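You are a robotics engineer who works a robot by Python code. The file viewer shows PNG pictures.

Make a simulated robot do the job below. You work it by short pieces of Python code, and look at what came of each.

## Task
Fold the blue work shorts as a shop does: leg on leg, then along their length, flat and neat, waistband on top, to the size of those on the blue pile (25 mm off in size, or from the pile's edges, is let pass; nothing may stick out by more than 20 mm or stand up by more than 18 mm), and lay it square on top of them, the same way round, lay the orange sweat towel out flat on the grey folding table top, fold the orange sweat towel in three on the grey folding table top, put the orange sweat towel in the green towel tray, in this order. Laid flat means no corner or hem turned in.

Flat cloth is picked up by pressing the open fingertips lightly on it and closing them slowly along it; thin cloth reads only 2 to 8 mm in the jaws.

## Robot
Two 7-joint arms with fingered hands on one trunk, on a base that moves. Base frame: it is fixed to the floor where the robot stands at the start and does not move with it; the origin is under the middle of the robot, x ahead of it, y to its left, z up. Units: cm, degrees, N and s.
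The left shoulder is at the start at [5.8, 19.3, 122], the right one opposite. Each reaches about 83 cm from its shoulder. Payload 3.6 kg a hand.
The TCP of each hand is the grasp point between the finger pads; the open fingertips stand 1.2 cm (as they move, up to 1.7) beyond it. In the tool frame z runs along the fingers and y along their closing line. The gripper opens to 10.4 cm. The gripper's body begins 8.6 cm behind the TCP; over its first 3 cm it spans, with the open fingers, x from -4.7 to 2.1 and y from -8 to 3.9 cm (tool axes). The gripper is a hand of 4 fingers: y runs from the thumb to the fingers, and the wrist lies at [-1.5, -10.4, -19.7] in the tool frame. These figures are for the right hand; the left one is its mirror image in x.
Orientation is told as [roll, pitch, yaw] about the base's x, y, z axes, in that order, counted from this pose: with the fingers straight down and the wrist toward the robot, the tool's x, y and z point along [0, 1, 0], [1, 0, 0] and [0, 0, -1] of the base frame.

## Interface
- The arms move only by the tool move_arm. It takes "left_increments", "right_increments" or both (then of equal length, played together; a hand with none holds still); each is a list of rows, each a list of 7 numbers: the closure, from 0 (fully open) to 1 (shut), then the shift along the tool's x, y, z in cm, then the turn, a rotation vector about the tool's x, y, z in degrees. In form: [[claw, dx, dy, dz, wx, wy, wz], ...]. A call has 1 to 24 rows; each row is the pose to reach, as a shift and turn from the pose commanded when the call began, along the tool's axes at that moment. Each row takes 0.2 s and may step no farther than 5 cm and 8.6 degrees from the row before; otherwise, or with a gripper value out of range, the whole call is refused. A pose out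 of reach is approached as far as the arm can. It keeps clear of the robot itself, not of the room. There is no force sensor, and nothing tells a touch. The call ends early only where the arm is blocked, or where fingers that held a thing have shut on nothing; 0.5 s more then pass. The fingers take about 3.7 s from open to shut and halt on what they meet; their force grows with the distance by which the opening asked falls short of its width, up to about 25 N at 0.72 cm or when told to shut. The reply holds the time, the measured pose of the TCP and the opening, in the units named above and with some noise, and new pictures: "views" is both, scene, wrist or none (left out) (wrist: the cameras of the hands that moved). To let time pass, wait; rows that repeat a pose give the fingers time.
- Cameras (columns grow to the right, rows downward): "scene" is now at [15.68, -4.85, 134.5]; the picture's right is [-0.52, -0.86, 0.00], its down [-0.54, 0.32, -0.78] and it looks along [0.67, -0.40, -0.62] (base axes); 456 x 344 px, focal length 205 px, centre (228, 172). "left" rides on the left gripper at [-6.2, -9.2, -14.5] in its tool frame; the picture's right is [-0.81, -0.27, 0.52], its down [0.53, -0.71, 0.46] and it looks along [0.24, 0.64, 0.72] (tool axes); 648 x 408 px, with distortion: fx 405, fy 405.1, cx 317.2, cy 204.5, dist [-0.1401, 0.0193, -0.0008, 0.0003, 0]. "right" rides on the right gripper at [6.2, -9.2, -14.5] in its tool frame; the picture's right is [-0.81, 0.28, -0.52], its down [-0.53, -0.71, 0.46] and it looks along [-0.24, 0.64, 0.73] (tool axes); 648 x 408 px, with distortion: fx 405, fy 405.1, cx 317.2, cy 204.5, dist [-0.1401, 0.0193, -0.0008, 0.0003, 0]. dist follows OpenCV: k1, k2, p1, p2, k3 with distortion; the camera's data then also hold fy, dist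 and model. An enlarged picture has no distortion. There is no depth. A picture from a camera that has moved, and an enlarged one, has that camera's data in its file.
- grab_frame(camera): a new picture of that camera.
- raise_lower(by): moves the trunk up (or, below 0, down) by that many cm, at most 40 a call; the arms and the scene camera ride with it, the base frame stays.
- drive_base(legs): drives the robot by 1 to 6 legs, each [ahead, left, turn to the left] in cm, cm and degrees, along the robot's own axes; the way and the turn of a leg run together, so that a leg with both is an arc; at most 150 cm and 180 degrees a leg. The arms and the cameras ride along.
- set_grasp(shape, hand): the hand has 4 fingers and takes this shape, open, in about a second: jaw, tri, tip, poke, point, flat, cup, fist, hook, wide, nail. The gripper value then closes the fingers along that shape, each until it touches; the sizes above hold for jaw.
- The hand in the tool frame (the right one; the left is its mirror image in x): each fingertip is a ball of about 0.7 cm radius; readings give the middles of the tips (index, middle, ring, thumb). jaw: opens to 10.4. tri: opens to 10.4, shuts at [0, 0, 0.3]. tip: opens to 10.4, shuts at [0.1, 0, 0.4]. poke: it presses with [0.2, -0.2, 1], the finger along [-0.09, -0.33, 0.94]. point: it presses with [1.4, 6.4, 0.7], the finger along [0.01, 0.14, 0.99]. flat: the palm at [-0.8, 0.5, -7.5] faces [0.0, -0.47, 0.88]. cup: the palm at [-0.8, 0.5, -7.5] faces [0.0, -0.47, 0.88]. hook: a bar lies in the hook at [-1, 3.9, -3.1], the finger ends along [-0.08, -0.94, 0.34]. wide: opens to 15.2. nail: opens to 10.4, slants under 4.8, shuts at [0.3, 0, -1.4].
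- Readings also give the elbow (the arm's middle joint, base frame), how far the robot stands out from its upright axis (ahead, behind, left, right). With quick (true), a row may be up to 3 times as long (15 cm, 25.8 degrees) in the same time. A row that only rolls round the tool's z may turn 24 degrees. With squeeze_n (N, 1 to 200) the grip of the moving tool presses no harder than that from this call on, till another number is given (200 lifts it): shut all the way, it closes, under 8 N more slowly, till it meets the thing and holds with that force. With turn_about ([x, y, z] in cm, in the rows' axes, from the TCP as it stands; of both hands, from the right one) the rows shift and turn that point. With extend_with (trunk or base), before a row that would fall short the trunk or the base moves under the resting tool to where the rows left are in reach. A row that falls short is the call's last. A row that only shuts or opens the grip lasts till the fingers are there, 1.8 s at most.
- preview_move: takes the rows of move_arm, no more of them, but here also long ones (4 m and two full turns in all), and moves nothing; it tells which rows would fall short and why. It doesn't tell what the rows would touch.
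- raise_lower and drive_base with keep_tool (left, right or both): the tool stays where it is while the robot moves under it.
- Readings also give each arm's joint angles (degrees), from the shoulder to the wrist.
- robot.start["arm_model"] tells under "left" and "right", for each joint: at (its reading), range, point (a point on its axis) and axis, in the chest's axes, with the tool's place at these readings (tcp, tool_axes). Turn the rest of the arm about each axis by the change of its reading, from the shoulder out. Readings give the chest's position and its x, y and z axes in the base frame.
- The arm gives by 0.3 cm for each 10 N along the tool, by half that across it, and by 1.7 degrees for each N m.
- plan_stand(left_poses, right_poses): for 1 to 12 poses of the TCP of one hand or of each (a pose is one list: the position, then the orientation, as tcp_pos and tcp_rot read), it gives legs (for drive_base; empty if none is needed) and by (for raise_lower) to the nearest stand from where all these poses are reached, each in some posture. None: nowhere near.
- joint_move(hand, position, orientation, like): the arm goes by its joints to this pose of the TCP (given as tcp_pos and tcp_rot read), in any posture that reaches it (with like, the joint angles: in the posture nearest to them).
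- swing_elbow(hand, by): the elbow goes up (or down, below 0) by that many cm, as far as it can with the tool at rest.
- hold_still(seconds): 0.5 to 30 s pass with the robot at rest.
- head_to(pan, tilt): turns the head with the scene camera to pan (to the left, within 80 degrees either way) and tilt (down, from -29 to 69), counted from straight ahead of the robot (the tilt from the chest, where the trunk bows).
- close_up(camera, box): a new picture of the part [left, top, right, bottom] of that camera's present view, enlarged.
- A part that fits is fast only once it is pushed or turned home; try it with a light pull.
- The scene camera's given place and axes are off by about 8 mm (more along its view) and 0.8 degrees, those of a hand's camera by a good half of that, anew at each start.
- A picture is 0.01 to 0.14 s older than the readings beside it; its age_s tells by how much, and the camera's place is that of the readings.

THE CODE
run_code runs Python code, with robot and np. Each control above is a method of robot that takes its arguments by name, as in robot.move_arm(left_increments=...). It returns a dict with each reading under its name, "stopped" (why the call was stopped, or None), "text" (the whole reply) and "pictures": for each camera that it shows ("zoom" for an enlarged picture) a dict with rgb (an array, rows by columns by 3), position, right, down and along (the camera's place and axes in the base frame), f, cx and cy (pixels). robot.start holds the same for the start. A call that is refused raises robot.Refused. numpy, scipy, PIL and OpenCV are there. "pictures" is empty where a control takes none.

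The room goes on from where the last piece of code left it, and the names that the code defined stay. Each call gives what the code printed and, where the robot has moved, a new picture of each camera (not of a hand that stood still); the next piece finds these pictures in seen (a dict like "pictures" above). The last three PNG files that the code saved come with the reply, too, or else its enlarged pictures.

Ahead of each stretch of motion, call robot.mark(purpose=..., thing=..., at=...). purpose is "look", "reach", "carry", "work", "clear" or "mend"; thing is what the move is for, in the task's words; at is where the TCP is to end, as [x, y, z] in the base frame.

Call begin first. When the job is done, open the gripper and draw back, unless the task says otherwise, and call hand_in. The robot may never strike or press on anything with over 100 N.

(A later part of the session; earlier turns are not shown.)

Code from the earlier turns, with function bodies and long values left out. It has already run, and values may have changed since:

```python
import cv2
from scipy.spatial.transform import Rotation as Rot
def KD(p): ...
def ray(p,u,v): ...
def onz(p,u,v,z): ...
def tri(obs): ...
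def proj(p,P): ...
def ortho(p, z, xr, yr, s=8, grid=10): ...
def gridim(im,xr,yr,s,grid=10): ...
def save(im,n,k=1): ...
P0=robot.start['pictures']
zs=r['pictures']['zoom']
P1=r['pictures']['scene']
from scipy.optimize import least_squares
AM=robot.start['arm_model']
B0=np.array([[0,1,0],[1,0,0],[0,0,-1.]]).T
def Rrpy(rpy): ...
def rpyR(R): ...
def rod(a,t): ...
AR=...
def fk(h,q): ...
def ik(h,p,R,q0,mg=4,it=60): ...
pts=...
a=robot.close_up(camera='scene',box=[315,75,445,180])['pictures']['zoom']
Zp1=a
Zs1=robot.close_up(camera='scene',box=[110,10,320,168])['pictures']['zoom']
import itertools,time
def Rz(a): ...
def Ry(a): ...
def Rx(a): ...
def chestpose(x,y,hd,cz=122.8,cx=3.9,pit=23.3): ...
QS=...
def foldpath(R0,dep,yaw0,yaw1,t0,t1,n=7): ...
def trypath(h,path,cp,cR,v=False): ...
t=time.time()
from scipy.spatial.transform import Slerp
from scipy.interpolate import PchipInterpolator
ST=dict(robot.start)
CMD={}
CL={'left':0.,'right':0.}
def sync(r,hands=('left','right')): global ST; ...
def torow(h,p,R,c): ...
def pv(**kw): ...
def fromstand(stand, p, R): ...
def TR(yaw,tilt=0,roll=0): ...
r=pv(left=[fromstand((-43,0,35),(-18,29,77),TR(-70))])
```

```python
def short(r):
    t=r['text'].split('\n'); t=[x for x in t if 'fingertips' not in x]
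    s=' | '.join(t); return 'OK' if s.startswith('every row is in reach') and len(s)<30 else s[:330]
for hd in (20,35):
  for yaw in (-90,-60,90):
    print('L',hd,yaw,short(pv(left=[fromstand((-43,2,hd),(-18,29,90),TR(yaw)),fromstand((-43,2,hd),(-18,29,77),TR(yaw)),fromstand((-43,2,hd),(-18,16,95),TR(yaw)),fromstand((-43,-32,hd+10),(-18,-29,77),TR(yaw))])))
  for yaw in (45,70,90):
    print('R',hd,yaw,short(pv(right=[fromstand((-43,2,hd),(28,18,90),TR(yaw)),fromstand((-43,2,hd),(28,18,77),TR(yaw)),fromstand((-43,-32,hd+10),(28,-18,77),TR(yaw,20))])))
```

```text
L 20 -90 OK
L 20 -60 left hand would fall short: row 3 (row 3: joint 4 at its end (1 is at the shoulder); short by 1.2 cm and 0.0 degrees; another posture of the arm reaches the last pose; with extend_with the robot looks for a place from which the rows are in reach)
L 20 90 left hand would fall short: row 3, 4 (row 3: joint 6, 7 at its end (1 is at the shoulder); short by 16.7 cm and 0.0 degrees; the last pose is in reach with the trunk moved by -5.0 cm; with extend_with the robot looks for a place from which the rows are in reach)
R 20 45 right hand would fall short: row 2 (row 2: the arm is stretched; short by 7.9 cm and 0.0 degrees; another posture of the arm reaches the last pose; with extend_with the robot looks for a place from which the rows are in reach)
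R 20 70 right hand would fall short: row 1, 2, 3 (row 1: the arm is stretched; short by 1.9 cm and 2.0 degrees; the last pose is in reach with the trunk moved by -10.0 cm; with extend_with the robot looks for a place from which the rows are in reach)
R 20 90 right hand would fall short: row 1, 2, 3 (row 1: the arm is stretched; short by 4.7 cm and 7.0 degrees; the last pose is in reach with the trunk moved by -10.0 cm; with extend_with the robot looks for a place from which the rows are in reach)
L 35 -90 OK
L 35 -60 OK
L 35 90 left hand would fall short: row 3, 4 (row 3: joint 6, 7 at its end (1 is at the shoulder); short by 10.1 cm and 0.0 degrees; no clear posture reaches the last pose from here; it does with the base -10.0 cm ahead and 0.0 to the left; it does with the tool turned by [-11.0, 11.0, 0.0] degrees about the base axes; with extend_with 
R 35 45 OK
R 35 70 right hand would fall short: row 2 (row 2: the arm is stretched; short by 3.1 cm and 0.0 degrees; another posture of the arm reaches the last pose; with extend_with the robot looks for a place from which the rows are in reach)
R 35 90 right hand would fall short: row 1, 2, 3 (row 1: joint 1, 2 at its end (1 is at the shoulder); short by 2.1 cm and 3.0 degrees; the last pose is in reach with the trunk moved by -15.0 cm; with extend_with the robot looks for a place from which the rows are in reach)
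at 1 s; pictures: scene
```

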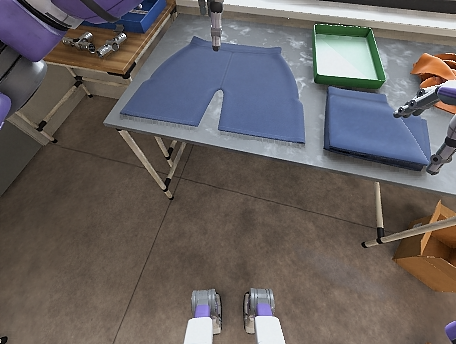

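```python
def leg_to(x,y,h,frm=None):
    X,Y,H=frm if frm is not None else ST['robot x, y, heading']
    d=(Rz(-H)@np.array([x-X,y-Y,0]))[:2];th=np.radians(h-H)
    if abs(th)>1e-3:
        V=np.array([[np.sin(th),-(1-np.cos(th))],[1-np.cos(th),np.sin(th)]])/th;d=np.linalg.solve(V,d)
    return [float(d[0]),float(d[1]),float(h-H)]
def brief(r):
    print('t',r['time'],'stop',r['stopped'],'base',r['robot x, y, heading'],'chest',r['chest position'],round(np.degrees(np.arcsin(-r['chest axes'][0][2])),1))
    for h in('left','right'): print(' ',h,r[h+'_tcp_pos'],r[h+'_tcp_rot'],'gap',r[h+'_finger_gap'],'q',r[h+'_joint angles'],'elb',r[h+'_elbow'])
    known=('time','left_','right_','trunk','robot x','stands','chest','head')
    for l in r['text'].split('\n'):
        if not l.startswith(known): print('  !',l)
robot.mark(purpose='reach',thing='blue work shorts',at=[67,36,77])
r=robot.drive_base(legs=[leg_to(37.8,13.2,23.5)]);sync(r);brief(r)
r=robot.raise_lower(by=-10);sync(r);brief(r)
r=robot.head_to(pan=-30,tilt=55);sync(r);brief(r)
P2={'scene':r['pictures']['scene']}
for c in('left','right'): P2[c]=robot.grab_frame(camera=c)['pictures'][c]
```

```text
t 4.2 stop None base [37.89, 12.68, 23.4] chest [41.32, 14.59, 122.75] 23.4
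  left [90.31, 38.13, 109.53] [0.0, 0.0, 23.6] gap 10.37 q [103.1, 19.5, -62.6, 93.2, 46.3, -97.7, 59.5] elb [59.6, 52.3, 117.9]
  right [83.34, -2.23, 102.48] [-0.1, 0.1, 23.6] gap 10.37 q [-0.3, 65.1, 37.1, 143.8, 62.0, -85.1, 35.7] elb [59.9, -30.0, 110.4]
t 6.0 stop None base [37.92, 12.69, 23.4] chest [43.39, 15.51, 112.66] 31.7
  left [90.23, 38.11, 99.65] [-0.2, -0.1, 23.5] gap 10.37 q [96.3, 9.4, -40.8, 98.8, 26.6, -112.7, 46.1] elb [62.6, 48.4, 100.3]
  right [82.61, -2.63, 88.5] [0.0, 7.6, 23.6] gap 10.37 q [3.0, 63.0, 36.2, 144.0, 61.9, -87.4, 34.2] elb [60.4, -29.3, 99.4]
t 7.4 stop None base [37.92, 12.69, 23.4] chest [43.4, 15.5, 112.66] 31.7
  left [90.24, 38.13, 99.55] [-0.1, 0.0, 23.6] gap 10.37 q [96.3, 9.4, -40.9, 98.8, 26.6, -112.6, 46.1] elb [62.6, 48.4, 100.2]
  right [82.61, -2.64, 88.48] [0.0, 7.6, 23.6] gap 10.37 q [3.0, 63.0, 36.2, 143.9, 61.9, -87.4, 34.2] elb [60.4, -29.3, 99.4]
at 7 s; pictures: scene, right, left
```

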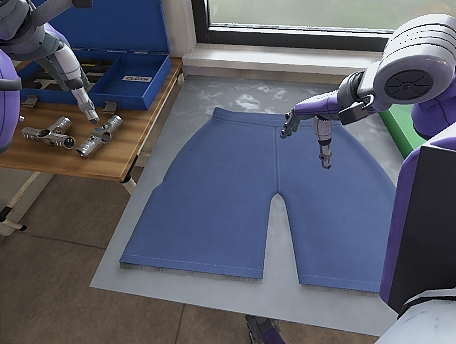

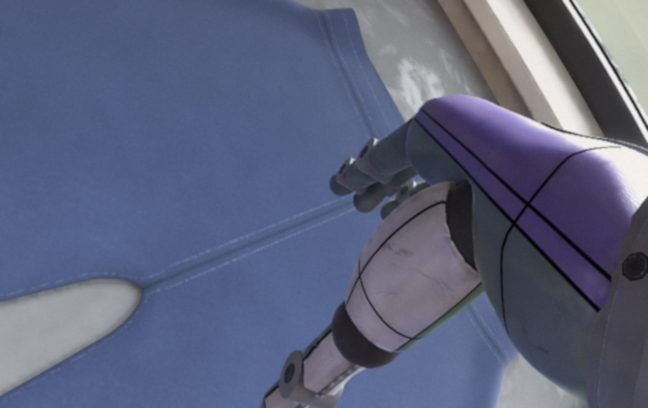

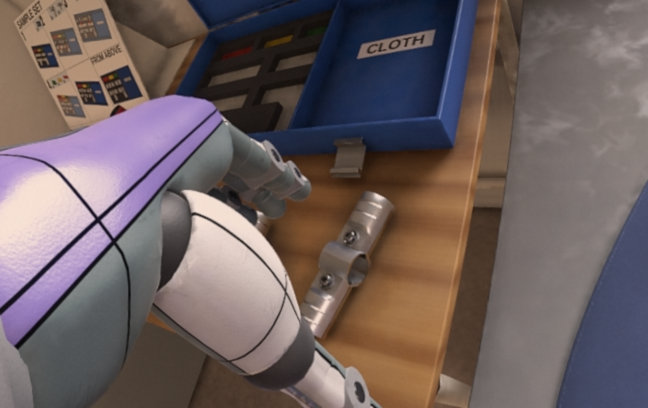

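```python
def zoom(cam,box): return robot.close_up(camera=cam,box=box)['pictures']['zoom']
def mosaic(cam='scene',box=(0,0,456,344),n=2):
    # sharp picture made of n x n enlarged tiles -> one virtual camera
    l,t,r_,b=box;w=(r_-l)/n;h=(b-t)/n;rows=[];p0=None
    for i in range(n):
        row=[]
        for j in range(n):
            p=zoom(cam,[l+j*w,t+i*h,l+(j+1)*w,t+(i+1)*h]);row.append(p)
        rows.append(row)
    p0=dict(rows[0][0]);H,W=p0['rgb'].shape[:2]
    out=np.zeros((H*n,W*n,3),np.uint8)
    for i in range(n):
        for j in range(n):
            p=rows[i][j];s=p0['f']/p['f']
            M=np.array([[s,0,p0['cx']-s*p['cx']],[0,s,p0['cy']-s*p['cy']]])
            im=cv2.warpAffine(p['rgb'],M,(W*n,H*n),flags=cv2.INTER_LINEAR,borderMode=cv2.BORDER_REPLICATE)
            out[i*H:(i+1)*H,j*W:(j+1)*W]=im[i*H:(i+1)*H,j*W:(j+1)*W]
    p0['rgb']=out;p0['cam']=cam;return p0
M2=mosaic('scene',(76,72,418,330),3)
print({k:v for k,v in M2.items() if k!='rgb'})
save(M2['rgb'],'a')
save(P2['right']['rgb'],'b',2)
save(P0['left']['rgb'],'c',2)
```

```text
{'position': array([ 55.34,  16.45, 121.34]), 'right': array([-0.1123, -0.9937,  0.    ]), 'down': array([-0.8133,  0.0919, -0.5746]), 'along': array([ 0.5709, -0.0645, -0.8185]), 'f': 821.3, 'cx': 608.0, 'cy': 400.0, 'age_s': 0.091, 'cam': 'scene'}
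at 7 s; pictures: a.png, b.png, c.png
```

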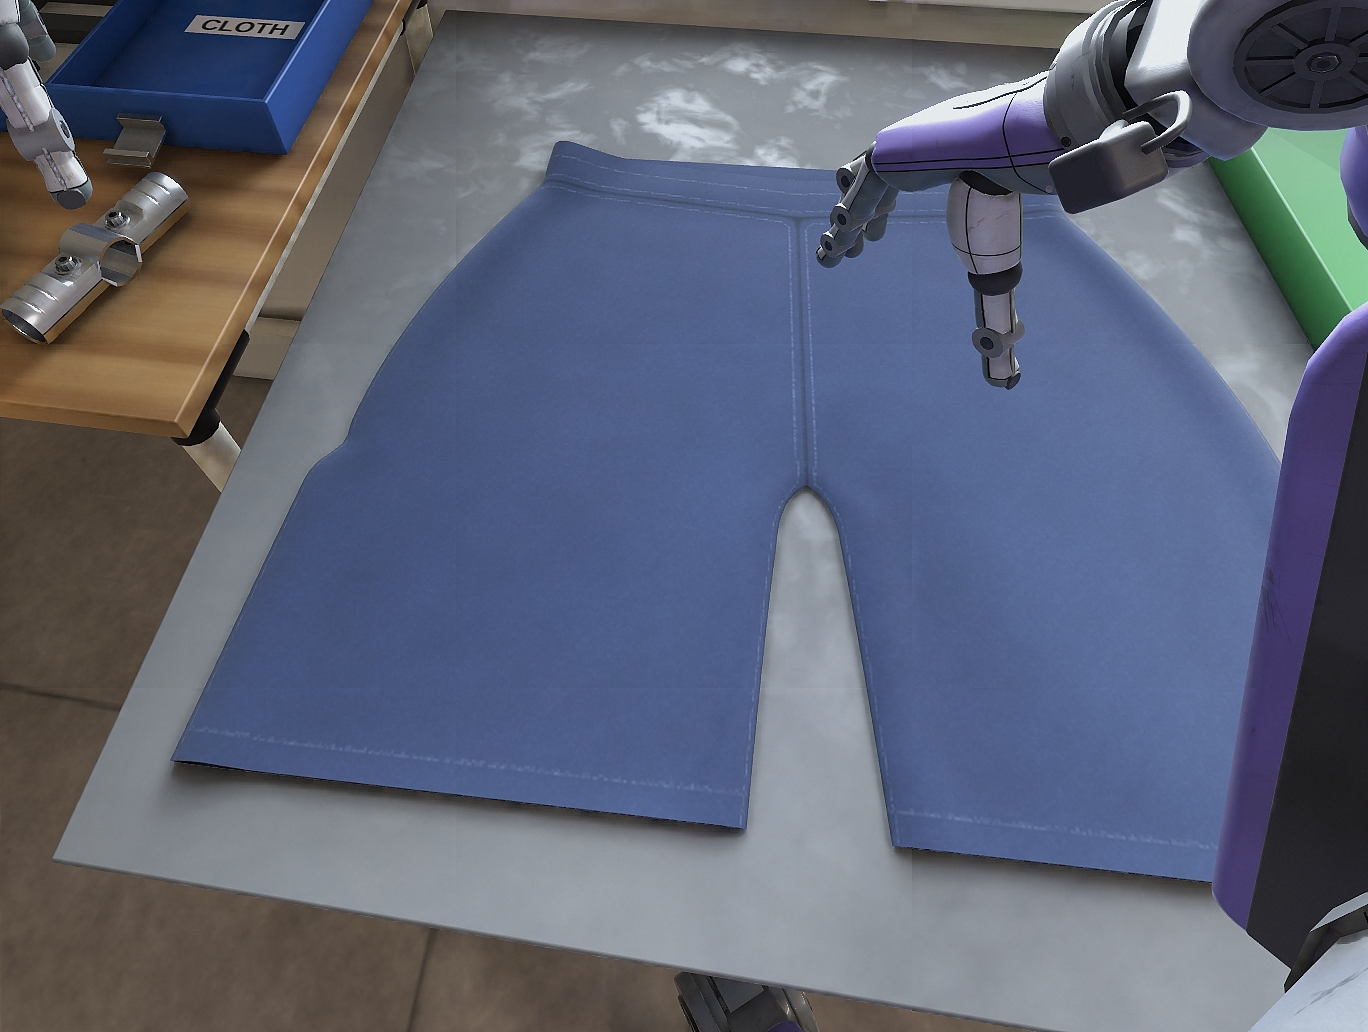

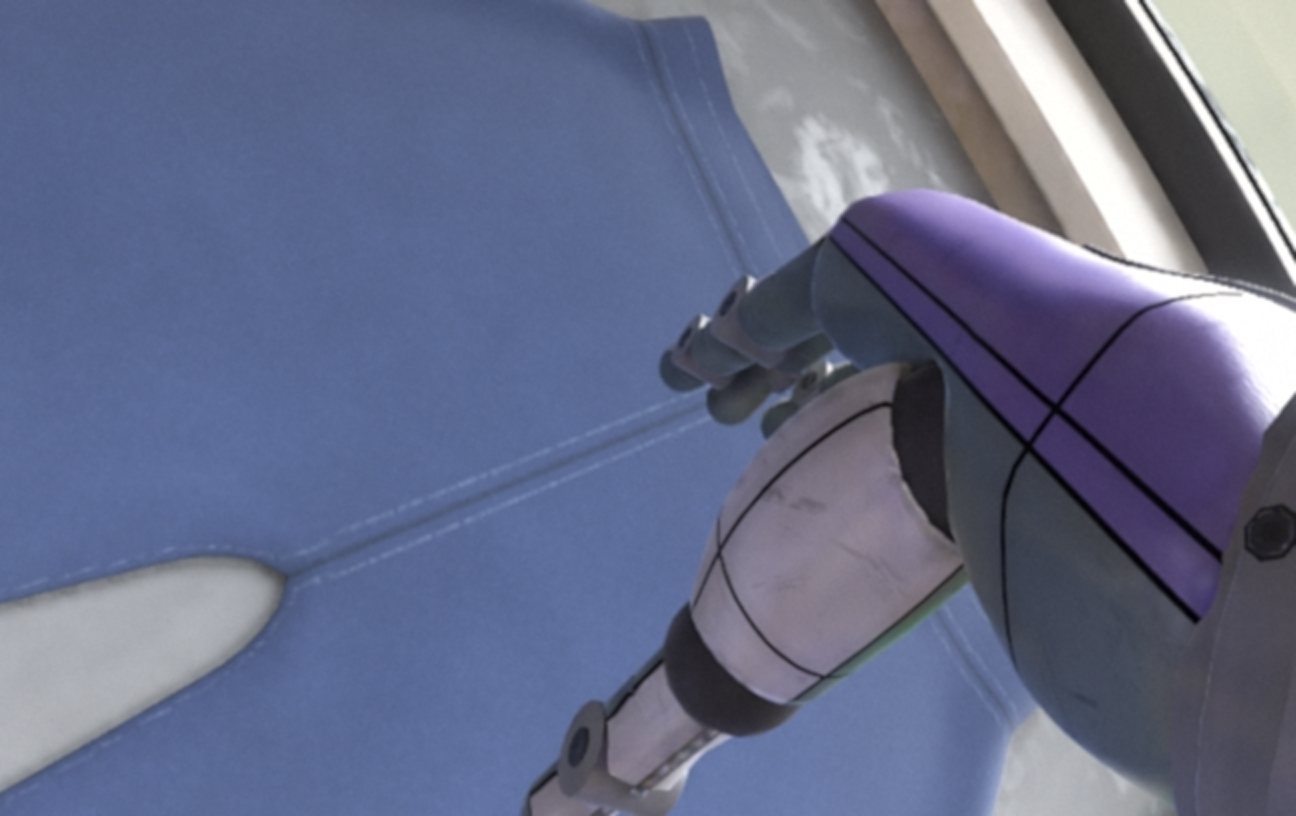

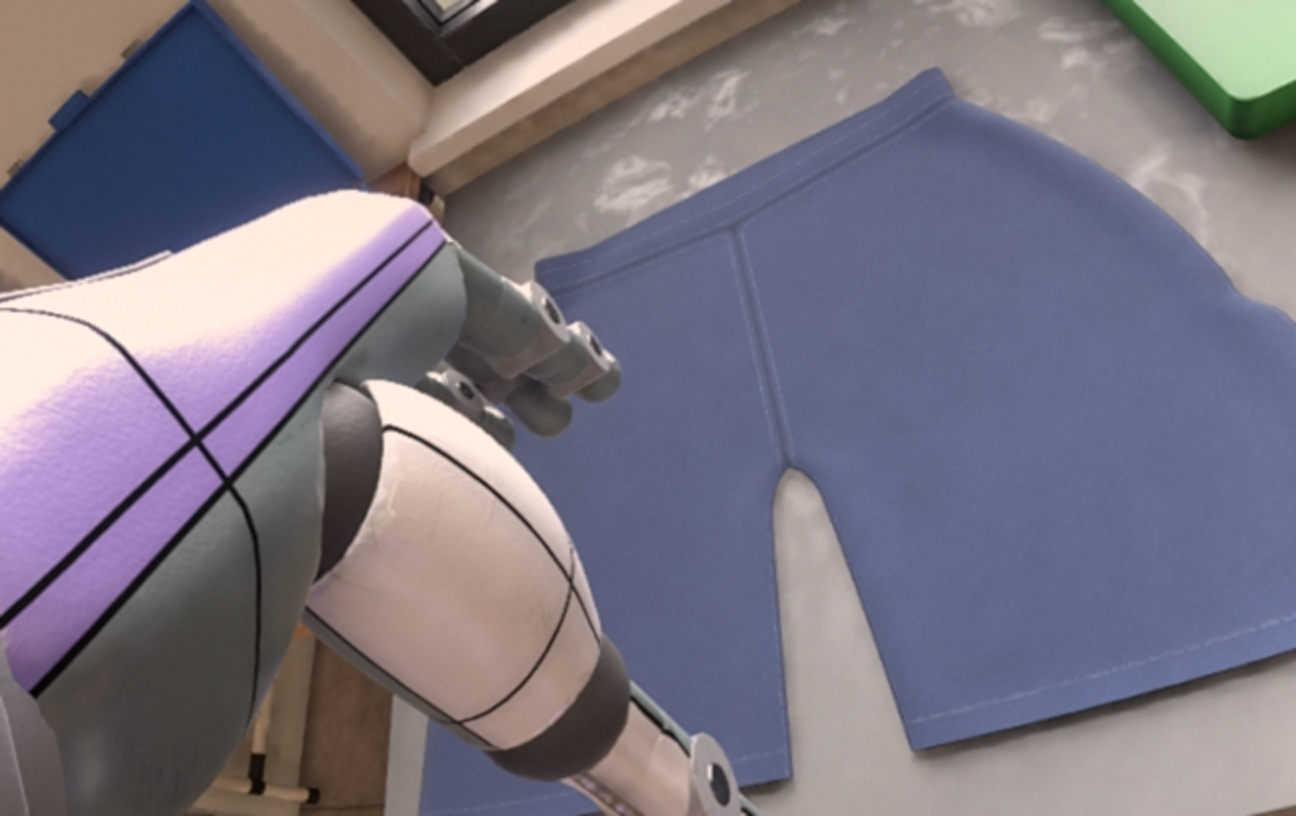

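```python
V={'zs':(zs,'scene',0),'S0':(P0['scene'],'scene',0),'L0':(P0['left'],'left',0),'R0':(P0['right'],'right',0),'Zs1':(Zs1,'scene',0),'P1':(P1,'scene',0),'Zp1':(Zp1,'scene',0),
   'M2':(M2,'scene',1),'R2':(P2['right'],'right',1),'L2':(P2['left'],'left',1)}
OBS={
'cr':dict(M2=(806,486),R2=(143.5,288.5),L0=(396,233.5),Zs1=(240.5,172.5),zs=(237,154)),
'wc':dict(M2=(798,216),L0=(368.5,113),Zs1=(266.5,92.5)),
'wl':dict(M2=(556,142),R2=(353,8.5),L0=(268,131),Zs1=(182,57)),
'il':dict(M2=(745,828),L0=(395.5,389),Zs1=(190,253.5),zs=(205,251)),
'ir':dict(M2=(895,847),L0=(457.5,375),Zs1=(235.5,260.5),zs=(253,238),R0=(24,23)),
'ol':dict(M2=(173,761),Zs1=(21.5,223.5)),
'or':dict(Zs1=(423.5,288.5),zs=(425,187),R0=(191,182)),
'wr':dict(L0=(469.5,34),Zs1=(372.5,81),zs=(325,51)),
'Tfl':dict(M2=(53,858),P1=(103.7,122.7)),
'Tbl':dict(M2=(443,11),Zs1=(149,7)),
}
CAL={c:np.zeros(6) for c in('scene','left','right')}
def corr(p,cam,cal=None,sh=None):
    e=(cal or CAL)[cam];A=np.array([p['right'],p['down'],p['along']],float).T
    A2=A@Rot.from_rotvec(np.radians(e[3:])).as_matrix();q=dict(p)
    q['position']=np.array(p['position'])+A@e[:3];q['right'],q['down'],q['along']=A2.T
    if sh is not None: q['position']=q['position']+[sh[0],sh[1],0]
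    return q
def tips(r,h):
    R=Rrpy(r[h+'_tcp_rot']);return np.array(r[h+'_tcp_pos'])+np.array(r[h+'_fingertips'])@R.T
KN=[('M2',tips(ST,'right')[3],(1003,374)),('M2',tips(ST,'right')[0],(829,255)),('M2',tips(ST,'left')[3],(72,191))]
ZT=76.
def BA(v=True):
    global CAL,ZT,PT
    names=list(OBS);X0=[tri([(corr(V[k][0],V[k][1]),*uv) for k,uv in OBS[n].items()])[0] for n in names]
    ns=max(v_[2] for v_ in V.values())+1
    x0=np.r_[CAL['scene'],CAL['left'],CAL['right'],ZT,np.zeros(2*ns),np.ravel(X0)]
    def res(x):
        cal=dict(scene=x[:6],left=x[6:12],right=x[12:18]);zt=x[18];sh=x[19:19+2*ns].reshape(-1,2);X=x[19+2*ns:].reshape(-1,3)
        C={k:corr(p,c,cal,sh[s]) for k,(p,c,s) in V.items()}
        o=[x[:3]/[.5,.5,.9],x[3:6]/.5,x[6:9]/.3,x[9:12]/.3,x[12:15]/.3,x[15:18]/.3,sh.ravel()/.12]
        for n,P in zip(names,X):
            for k,uv in OBS[n].items(): o.append((proj(C[k],P)[0]-uv)/max(.7,C[k]['f']/500))
            if n[0]=='T':o.append([(P[2]-zt)/.05])
        for k,P,uv in KN:o.append((proj(C[k],P)[0]-uv)/(C[k]['f']/200))
        return np.concatenate(o)
    s=least_squares(res,x0,loss='soft_l1');x=s.x
    CAL=dict(scene=x[:6],left=x[6:12],right=x[12:18]);ZT=x[18];PT=dict(zip(names,x[19+2*ns:].reshape(-1,3)))
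    sd=np.sqrt(np.diag(np.linalg.inv(s.jac.T@s.jac)))
    if v:
        print('ZT',ZT.round(2),'+-',sd[18].round(2),'rms',np.sqrt(np.mean(s.fun**2)).round(2),'max',abs(s.fun).max().round(1));print({k:c.round(2) for k,c in CAL.items()},x[19:19+2*ns].round(2))
        print({n:PT[n].round(1).tolist() for n in names if not n.startswith('Tp')})
BA()
def C(k): return corr(V[k][0],V[k][1])
def patchmatch(ref,others,pts,half=4,s=10,thr=.75,tag='Tp'):
    n=0
    for (x,y) in pts:
        g=lambda k,hf:cv2.GaussianBlur(cv2.cvtColor(ortho(C(k),ZT,(x-hf,x+hf),(y-hf,y+hf),s,0),cv2.COLOR_RGB2GRAY).astype(np.float32),(0,0),1.5)
        a=g(ref,half)
        if a.min()<40 or a.std()<4:continue
        o={ref:tuple(proj(C(ref),[x,y,ZT])[0])}
        for k in others:
            b=g(k,half+1.5)
            m=cv2.matchTemplate(b,a,cv2.TM_CCOEFF_NORMED);_,mx,_,(j,i)=cv2.minMaxLoc(m)
            if mx>thr and 0<i<m.shape[0]-1 and 0<j<m.shape[1]-1 and b.min()>30:
                o[k]=tuple(proj(C(k),[x-(i/s-1.5),y-(j/s-1.5),ZT])[0])
        if len(o)>1: OBS['%s%s_%g_%g'%(tag,ref,x,y)]=o;n+=1;print((x,y),list(o))
save(ortho(C('M2'),ZT,(50,135),(-40,50),s=10),'o1')
```

```text
ZT 78.17 +- 0.53 rms 0.65 max 2.8
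{'scene': array([-0.07, -0.37, -0.25, -0.09, -0.54,  1.42]), 'left': array([-0.1 , -0.02,  0.59, -0.02,  0.08, -0.02]), 'right': array([-0.23,  0.02, -0.39, -0.07, -0.38, -0.07])} [-0.02  0.02  0.03  0.02]
{'cr': [77.9, 2.6, 78.4], 'wc': [100.5, -2.8, 78.3], 'wl': [110.5, 14.6, 79.8], 'il': [60.4, 10.4, 78.4], 'ir': [58.8, 3.6, 78.2], 'ol': [66.9, 37.5, 79.1], 'or': [52.3, -23.6, 78.8], 'wr': [102.1, -23.3, 78.8], 'Tfl': [63.5, 42.9, 78.2], 'Tbl': [134.2, 23.7, 78.2]}
at 7 s; pictures: o1.png
```

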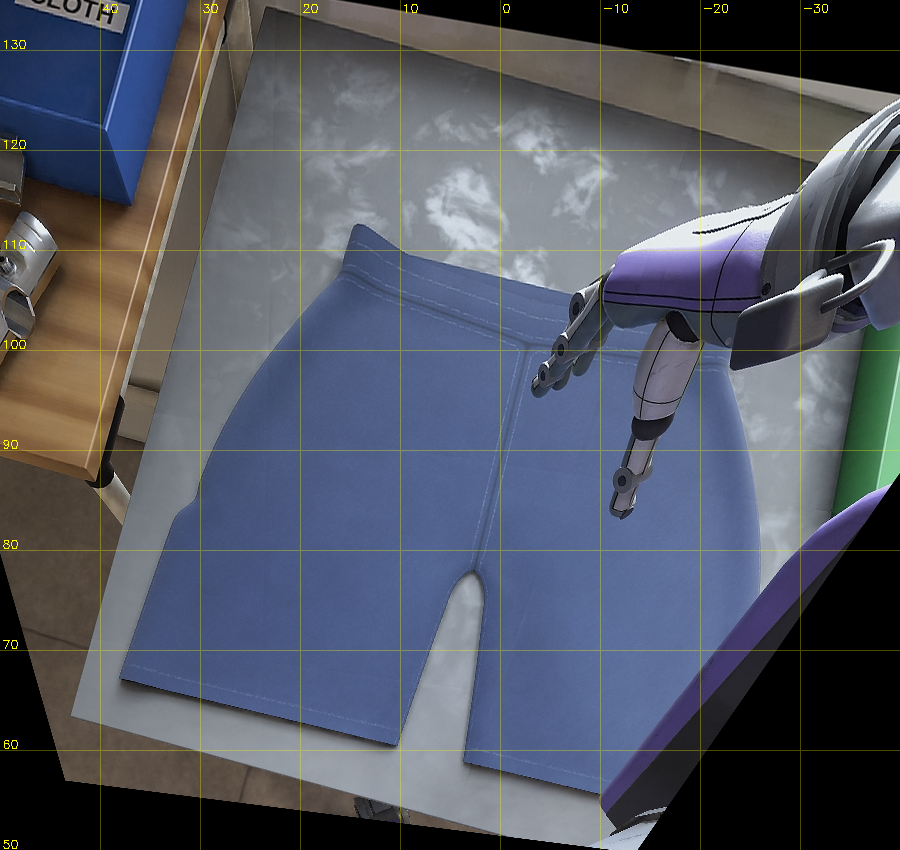

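```python
patchmatch('M2',['Zs1','zs','L0','R2','L2'],[(115,4),(122,-3),(116,-8),(122,5),(119,15),(126,15),(117,-1),(120,20)],half=3.5)
patchmatch('Zs1',['M2','zs','L0','R0'],[(111,-29),(114,-20),(88,-29),(100,-29),(105,-30)],half=2.5,thr=.7)
BA()
save(np.hstack([ortho(C(k),ZT,(100,135),(-15,30),s=8) for k in('M2','L0','R2')]),'o1')
```

```text
(115, 4) ['M2', 'zs', 'L0']
(122, -3) ['M2', 'Zs1', 'zs', 'L0']
(116, -8) ['M2', 'Zs1', 'zs', 'L0']
(122, 5) ['M2', 'L0', 'R2']
(119, 15) ['M2', 'Zs1', 'L0']
(126, 15) ['M2', 'Zs1', 'L0']
(117, -1) ['M2', 'Zs1', 'zs', 'L0']
(120, 20) ['M2', 'Zs1']
(111, -29) ['Zs1', 'zs']
(114, -20) ['Zs1', 'zs']
(88, -29) ['Zs1', 'M2', 'zs', 'L0', 'R0']
(100, -29) ['Zs1', 'zs', 'L0', 'R0']
(105, -30) ['Zs1', 'zs', 'R0']
ZT 78.2 +- 0.29 rms 0.56 max 2.5
{'scene': array([-0.28, -0.3 , -0.35, -0.07, -0.33,  1.27]), 'left': array([-0.02, -0.12,  0.66, -0.16,  0.18,  0.24]), 'right': array([-0.29,  0.06, -0.54, -0.25, -0.21,  0.02])} [-0.02  0.01  0.07 -0.  ]
{'cr': [77.8, 2.5, 78.3], 'wc': [100.4, -2.8, 78.3], 'wl': [110.9, 14.5, 79.5], 'il': [60.4, 10.4, 78.2], 'ir': [58.8, 3.5, 78.1], 'ol': [66.8, 37.6, 78.9], 'or': [52.3, -23.8, 78.8], 'wr': [100.4, -22.9, 79.7], 'Tfl': [63.4, 42.8, 78.2], 'Tbl': [134.0, 23.7, 78.2]}
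at 7 s; pictures: o1.png
```

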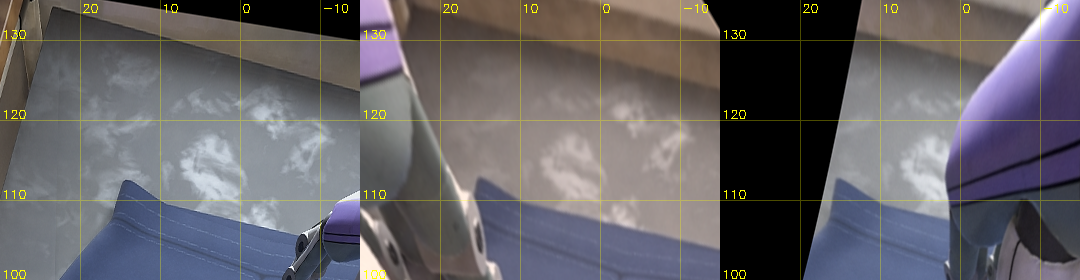

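```python
SO=np.array([77.8,2.5,0]);SA=-13.2
def Sp(d,l,z): return SO+Rz(SA)@np.array([d,l,0])+[0,0,z]
def Si(P): return Rz(-SA)@(np.array(P)-SO)
def SR(yaw,tilt=0,roll=0): return TR(yaw+SA,tilt,roll)
def plan(ws,step=4.,ang=7.5,n=None,ease=True,minrows=2):
    # ws: hand -> list of (p,R,closure); smooth curve through the waypoints, same timing for both hands
    hs=list(ws);W={h:[(CMD[h][0],CMD[h][1],CL[h])]+list(ws[h]) for h in hs};m=len(W[hs[0]])
    seg=[max(max(np.linalg.norm(np.array(W[h][i+1][0])-W[h][i][0])/step,np.degrees(Rot.from_matrix(W[h][i][1].T@W[h][i+1][1]).magnitude())/ang,abs(W[h][i+1][2]-W[h][i][2])/.055,.05) for h in hs) for i in range(m-1)]
    T=np.r_[0,np.cumsum(seg)];N=n or max(minrows,int(np.ceil(T[-1]*(1.12 if ease else 1))))
    while True:
        u=np.arange(1,N+1)/N
        if ease:
            a=min(.3,2/N);vv=1/(1-a);u=np.where(u<a,vv*u*u/(2*a),np.where(u>1-a,1-vv*(1-u)**2/(2*a),vv*(u-a/2)))
        t=np.clip(u*T[-1],0,T[-1]);out={};ok=True
        for h in hs:
            P=PchipInterpolator(T,np.array([w[0] for w in W[h]],float))(t) if m>2 else np.array(W[h][0][0])+np.outer(t/T[-1],np.array(W[h][1][0])-W[h][0][0])
            Rs=Slerp(T,Rot.from_matrix([w[1] for w in W[h]]))(t).as_matrix();c=np.interp(t,T,[w[2] for w in W[h]])
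            out[h]=list(zip(P,Rs,c));pp,RR=CMD[h]
            for p,R,_ in out[h]:
                if np.linalg.norm(p-pp)>4.9 or np.degrees(Rot.from_matrix(RR.T@R).magnitude())>8.4: ok=False
                pp,RR=p,R
        if ok:return out
        N+=1
LOG=[]
def play(rows,views='none',**kw):
    global ST
    hs=list(rows);N=len(rows[hs[0]]);k=int(np.ceil(N/24));sz=int(np.ceil(N/k))
    for i in range(0,N,sz):
        a={h+'_increments':[torow(h,*w) for w in rows[h][i:i+sz]] for h in hs}
        if views!='none' and i+sz>=N:a['views']=views
        r=robot.move_arm(**a,**kw);ST=r
        for h in hs:
            p,R,c=rows[h][min(i+sz,N)-1];CMD[h]=(np.array(p),R);CL[h]=float(c)
        bad=r['stopped'] or 'short' in r['text']
        for h in hs: LOG.append((h,CL[h],r[h+'_finger_gap'],r[h+'_fingertips']))
        if bad: print('STOP',r['stopped']);sync(r,hs);break
    return r
def err(r):
    for h in('left','right'):
        print('  ',h,'err',(np.array(r[h+'_tcp_pos'])-CMD[h][0]).round(2),'rot',np.degrees(Rot.from_matrix(Rrpy(r[h+'_tcp_rot'])@CMD[h][1].T).as_rotvec()).round(1),'gap',r[h+'_finger_gap'],'tipz',tips(r,h)[:,2].round(2),r[h+'_fingertips'])
def go(views='none',step=4.,ang=7.5,n=None,kw={},v=True,**ws):
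    r=play(plan(ws,step,ang,n),views,**kw)
    if v:brief(r);err(r)
    return r
def pvw(**ws):
    return short(pv(**{h:[(w[0],w[1]) for w in x] for h,x in ws.items()}))
print(Si([*ST['robot x, y, heading'][:2],0]))
def moved(dl,dd=0,dh=0):
    X,Y,H=ST['robot x, y, heading'];v=Rz(SA)@np.array([dd,dl,0]);return (X+v[0],Y+v[1],H+dh)
for dl,dd,dh in((-32,0,8),(-36,-2,10)):
  B=moved(dl,dd,dh)
  for yl,tl in((-90,-25),(-80,-35),(-70,-25)):
    print('L',dl,yl,tl,pvw(left=[(Sp(-15.5,29.5,85),SR(-90,5)),(Sp(-15.5,29.5,79.5),SR(-90,5)),(Sp(-15.5,20,95),SR(-90,0)),fromstand(B,Sp(-15.5,-22,90),SR(yl,tl/2)),fromstand(B,Sp(-15.5,-29.5,81),SR(yl,tl))]))
  for yr in(70,80,90):
    print('R',dl,yr,pvw(right=[(Sp(26,17.5,85),SR(yr,-4)),(Sp(26,17.5,79.5),SR(yr,-4)),(Sp(26,14,87),SR(yr,0)),fromstand(B,Sp(26,-17.5,81),SR(90,35))]))
```

```text
[-41.15322201   0.81413632   0.        ]
L -32 -90 -25 OK
L -32 -80 -35 OK
L -32 -70 -25 OK
R -32 70 OK
R -32 80 OK
R -32 90 OK
L -36 -90 -25 OK
L -36 -80 -35 OK
L -36 -70 -25 OK
R -36 70 OK
R -36 80 OK
R -36 90 OK
at 7 s; pictures: scene
```

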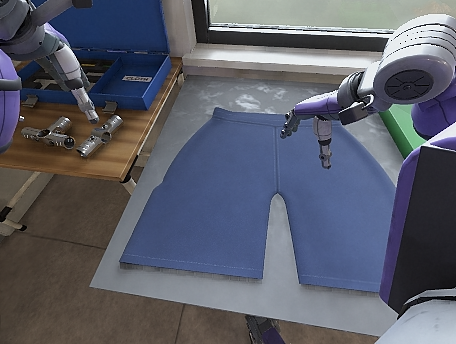

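```python
robot.mark(purpose='reach',thing='blue work shorts',at=Sp(-15.8,30.2,79.6).round(1).tolist())
r=go(left=[(Sp(-6,31,94),SR(-40,2),.3),(Sp(-15.8,30.2,84),SR(-90,4),.52)],
     right=[(Sp(19,9,89),SR(62,0),.3),(Sp(26,18,84),SR(80,-4),.52)],views='both')
P3=r['pictures'];R3=r
```

```text
t 11.6 stop None base [37.92, 12.69, 23.4] chest [43.36, 15.48, 112.82] 31.6
  left [69.31, 35.47, 84.04] [0.1, -3.8, -103.1] gap 4.96 q [72.5, 35.3, -41.5, 109.7, 96.0, -99.2, -64.8] elb [48.1, 56.51, 93.1]
  right [107.16, 14.13, 83.82] [0.2, 4.4, 66.9] gap 5.06 q [-48.9, 136.2, 55.7, 66.2, 130.7, -40.5, -40.0] elb [82.7, -10.1, 114.2]
  ! left joints allow a turn about the tool's z of: [140.0, -90.0]
  ! right joints allow a turn about the tool's z of: [20.0, -30.0]
   left err [-0.   -0.04  0.04] rot [ 0.2 -0.1  0.1] gap 4.96 tipz [83.84 83.8  84.24 83.52] [[-0.54, 3.24, 0.41], [1.1, 3.19, 0.45], [2.76, 3.25, 0.02], [-0.01, -3.25, 0.31]]
   right err [-0.06  0.04 -0.18] rot [-0.3  0.3  0.1] gap 5.06 tipz [83.16 83.17 83.53 83.82] [[0.59, 3.21, 0.42], [-1.14, 3.19, 0.4], [-2.75, 3.27, 0.03], [-0.05, -3.28, 0.25]]
at 12 s; pictures: scene, right, left
```

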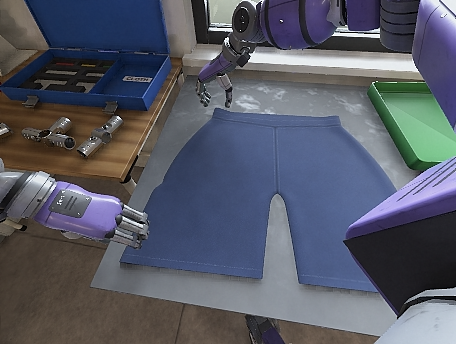

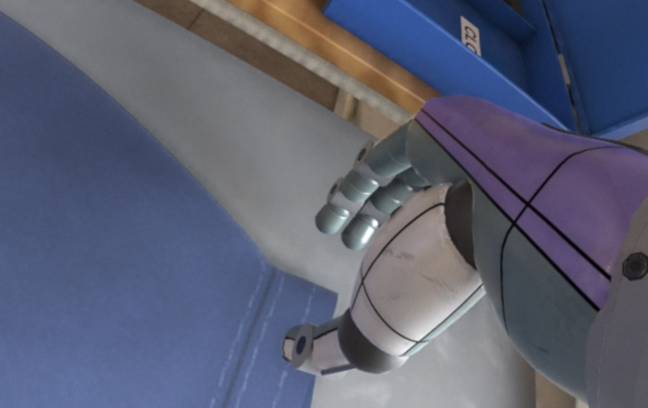

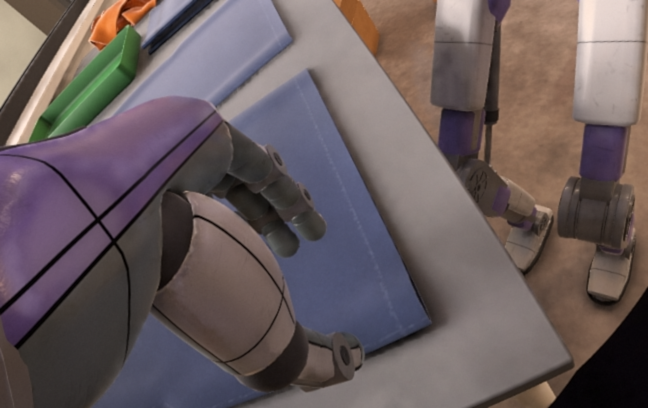

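```python
V['L3']=(P3['left'],'left',1);V['R3']=(P3['right'],'right',1)
for k in('L3','R3'):
    im=cv2.resize(V[k][0]['rgb'],None,fx=2,fy=2,interpolation=cv2.INTER_CUBIC)
    for n,P in PT.items():
        if not n.startswith('Tp'):
            u,v=proj(C(k),P)[0]*2
            if 0<u<1296 and 0<v<816: cv2.circle(im,(int(u),int(v)),3,(255,0,0),1);print(k,n,round(u),round(v))
    save(im,k)
```

```text
L3 cr 337 309
L3 wc 108 506
L3 il 612 135
L3 ir 585 82
L3 ol 853 638
L3 wr 109 350
L3 Tfl 1134 714
R3 wl 690 590
R3 Tbl 1050 452
at 12 s; pictures: L3.png, R3.png
```

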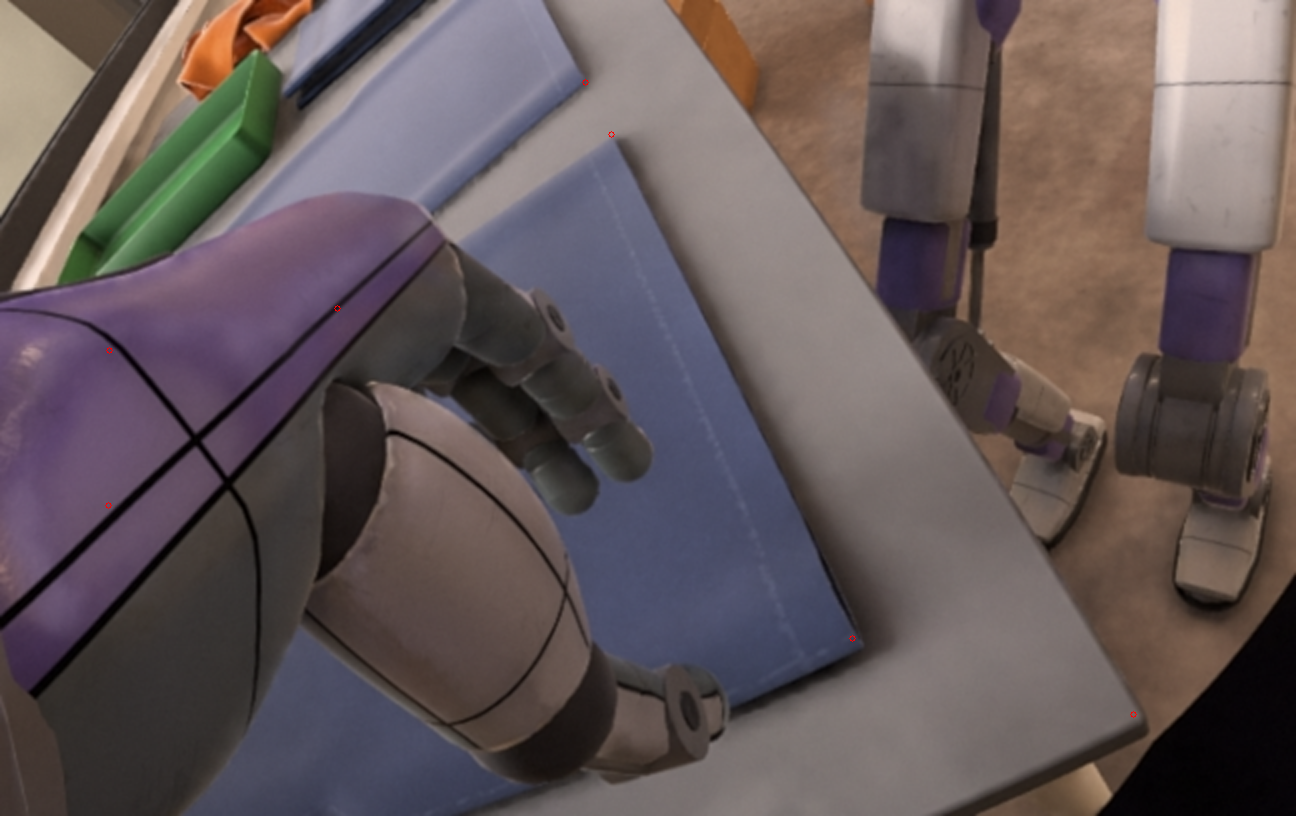

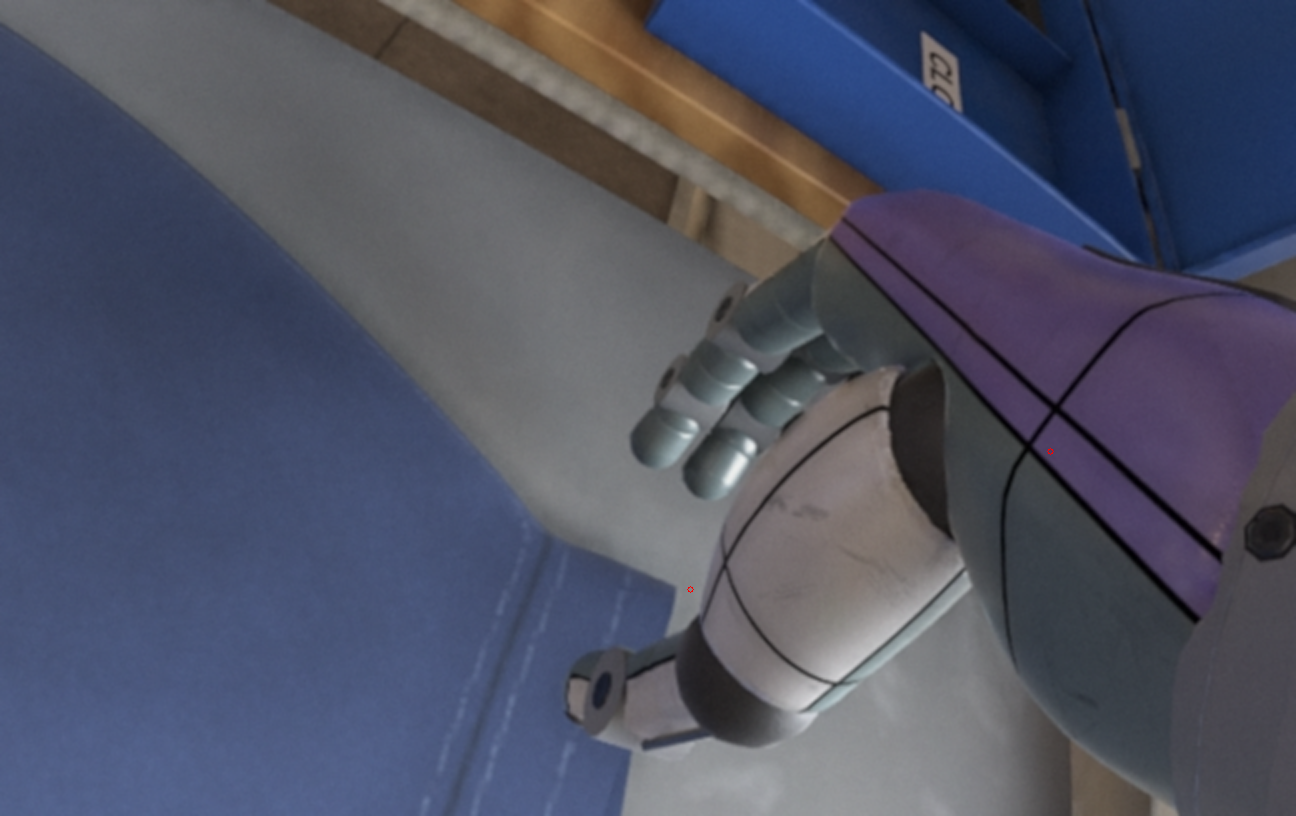

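```python
OBS['il']['L3']=(307,69.5);OBS['ir']['L3']=(292,41.5);OBS['ol']['L3']=(431.5,323);OBS['Tfl']['L3']=(572,358);OBS['wl']['R3']=(337.5,293.5)
OBS['wl2']=dict(R3=(274,267.5),R2=(323,10.5),M2=(546,180))
KN+= [('L3',tips(R3,'left')[0],(310.5,226)),('L3',tips(R3,'left')[1],(284,241.5)),('R3',tips(R3,'right')[0],(330,219)),('R3',tips(R3,'right')[1],(356,234.5))]
patchmatch('M2',['R3'],[(116,9),(119,12),(117,5),(121,14)],half=2,thr=.6,tag='Tpb')
BA()
for n in('wl','wl2','wr','ol','or','il','ir','cr','wc'):print(n,Si(PT[n]).round(1))
```

```text
ZT 78.07 +- 0.16 rms 0.65 max 3.5
{'scene': array([-0.29, -0.25, -0.3 , -0.07, -0.31,  1.29]), 'left': array([-0.05, -0.1 ,  0.78, -0.13,  0.26,  0.27]), 'right': array([-0.32,  0.14, -0.6 , -0.25, -0.2 , -0.02])} [-0.02 -0.01  0.12 -0.  ]
{'cr': [77.8, 2.4, 78.3], 'wc': [100.5, -2.9, 78.1], 'wl': [110.3, 14.4, 79.8], 'il': [60.5, 10.4, 78.0], 'ir': [58.8, 3.5, 78.0], 'ol': [66.9, 37.7, 78.6], 'or': [52.2, -23.8, 78.7], 'wr': [100.5, -23.0, 79.6], 'Tfl': [63.4, 42.9, 78.1], 'Tbl': [134.2, 23.7, 78.1], 'wl2': [106.6, 15.6, 79.2]}
wl [28.9 19.  79.8]
wl2 [25.  19.3 79.2]
wr [ 28.  -19.6  79.6]
ol [-18.6  31.8  78.6]
or [-18.9 -31.4  78.7]
il [-18.7   3.7  78. ]
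ir [-18.7  -3.4  78. ]
cr [ 0.  -0.  78.3]
wc [23.4 -0.  78.1]
at 12 s; pictures: none, as the robot has not moved
```

```python
r=go(left=[(Sp(-15.8,30.2,79.15),SR(-90,4),.52)],right=[(Sp(25.7,17.9,79.35),SR(80,-4),.52)],step=1.6,views='both')
```

```text
t 12.6 stop None base [37.92, 12.69, 23.4] chest [43.31, 15.46, 112.84] 31.6
  left [69.34, 35.54, 79.4] [0.1, -3.7, -103.0] gap 5.03 q [68.3, 35.2, -43.5, 106.3, 91.5, -96.1, -70.9] elb [46.8, 55.8, 91.7]
  right [106.85, 14.14, 79.44] [0.2, 4.1, 66.8] gap 5.05 q [-54.9, 137.0, 57.0, 64.2, 131.3, -36.6, -42.8] elb [82.9, -9.5, 111.7]
  ! left joints allow a turn about the tool's z of: [140.0, -140.0]
  ! right joints allow a turn about the tool's z of: [20.0, -20.0]
   left err [0.03 0.03 0.25] rot [ 0.3 -0.2  0.2] gap 5.03 tipz [79.2  79.16 79.59 78.91] [[-0.54, 3.24, 0.41], [1.1, 3.19, 0.45], [2.76, 3.25, 0.02], [-0.03, -3.3, 0.28]]
   right err [-0.06  0.08  0.09] rot [-0.   0.2 -0. ] gap 5.05 tipz [78.79 78.81 79.17 79.42] [[0.59, 3.21, 0.42], [-1.14, 3.19, 0.4], [-2.75, 3.27, 0.03], [-0.05, -3.28, 0.25]]
at 13 s; pictures: scene, right, left
```

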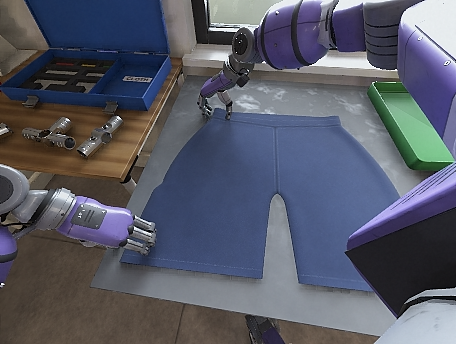

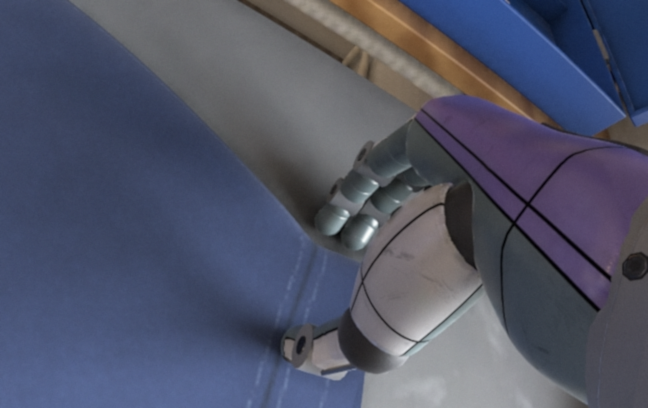

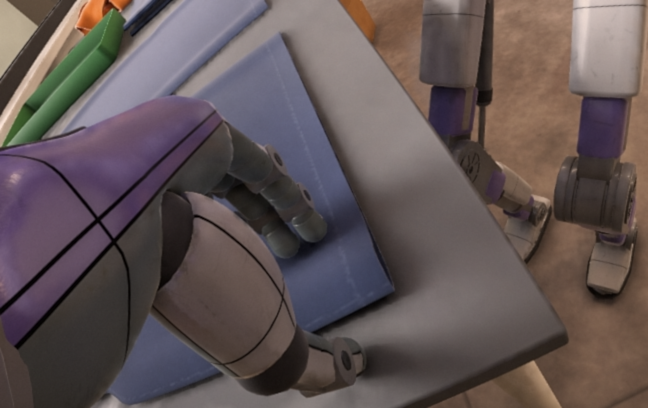

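```python
r=robot.grab_frame(camera='left');print(r.keys())
if 'left_tcp_pos' in r: err(r)
a=zoom('scene',[100,200,176,257]);b=zoom('scene',[180,80,256,137]);c=zoom('left',[230,180,430,400])
save(a['rgb'],'a',2);save(b['rgb'],'b',2);save(c['rgb'],'c',2)
```

```text
dict_keys(['stopped', 'text', 'taken', 'pictures'])
at 13 s; pictures: a.png, b.png, c.png
```

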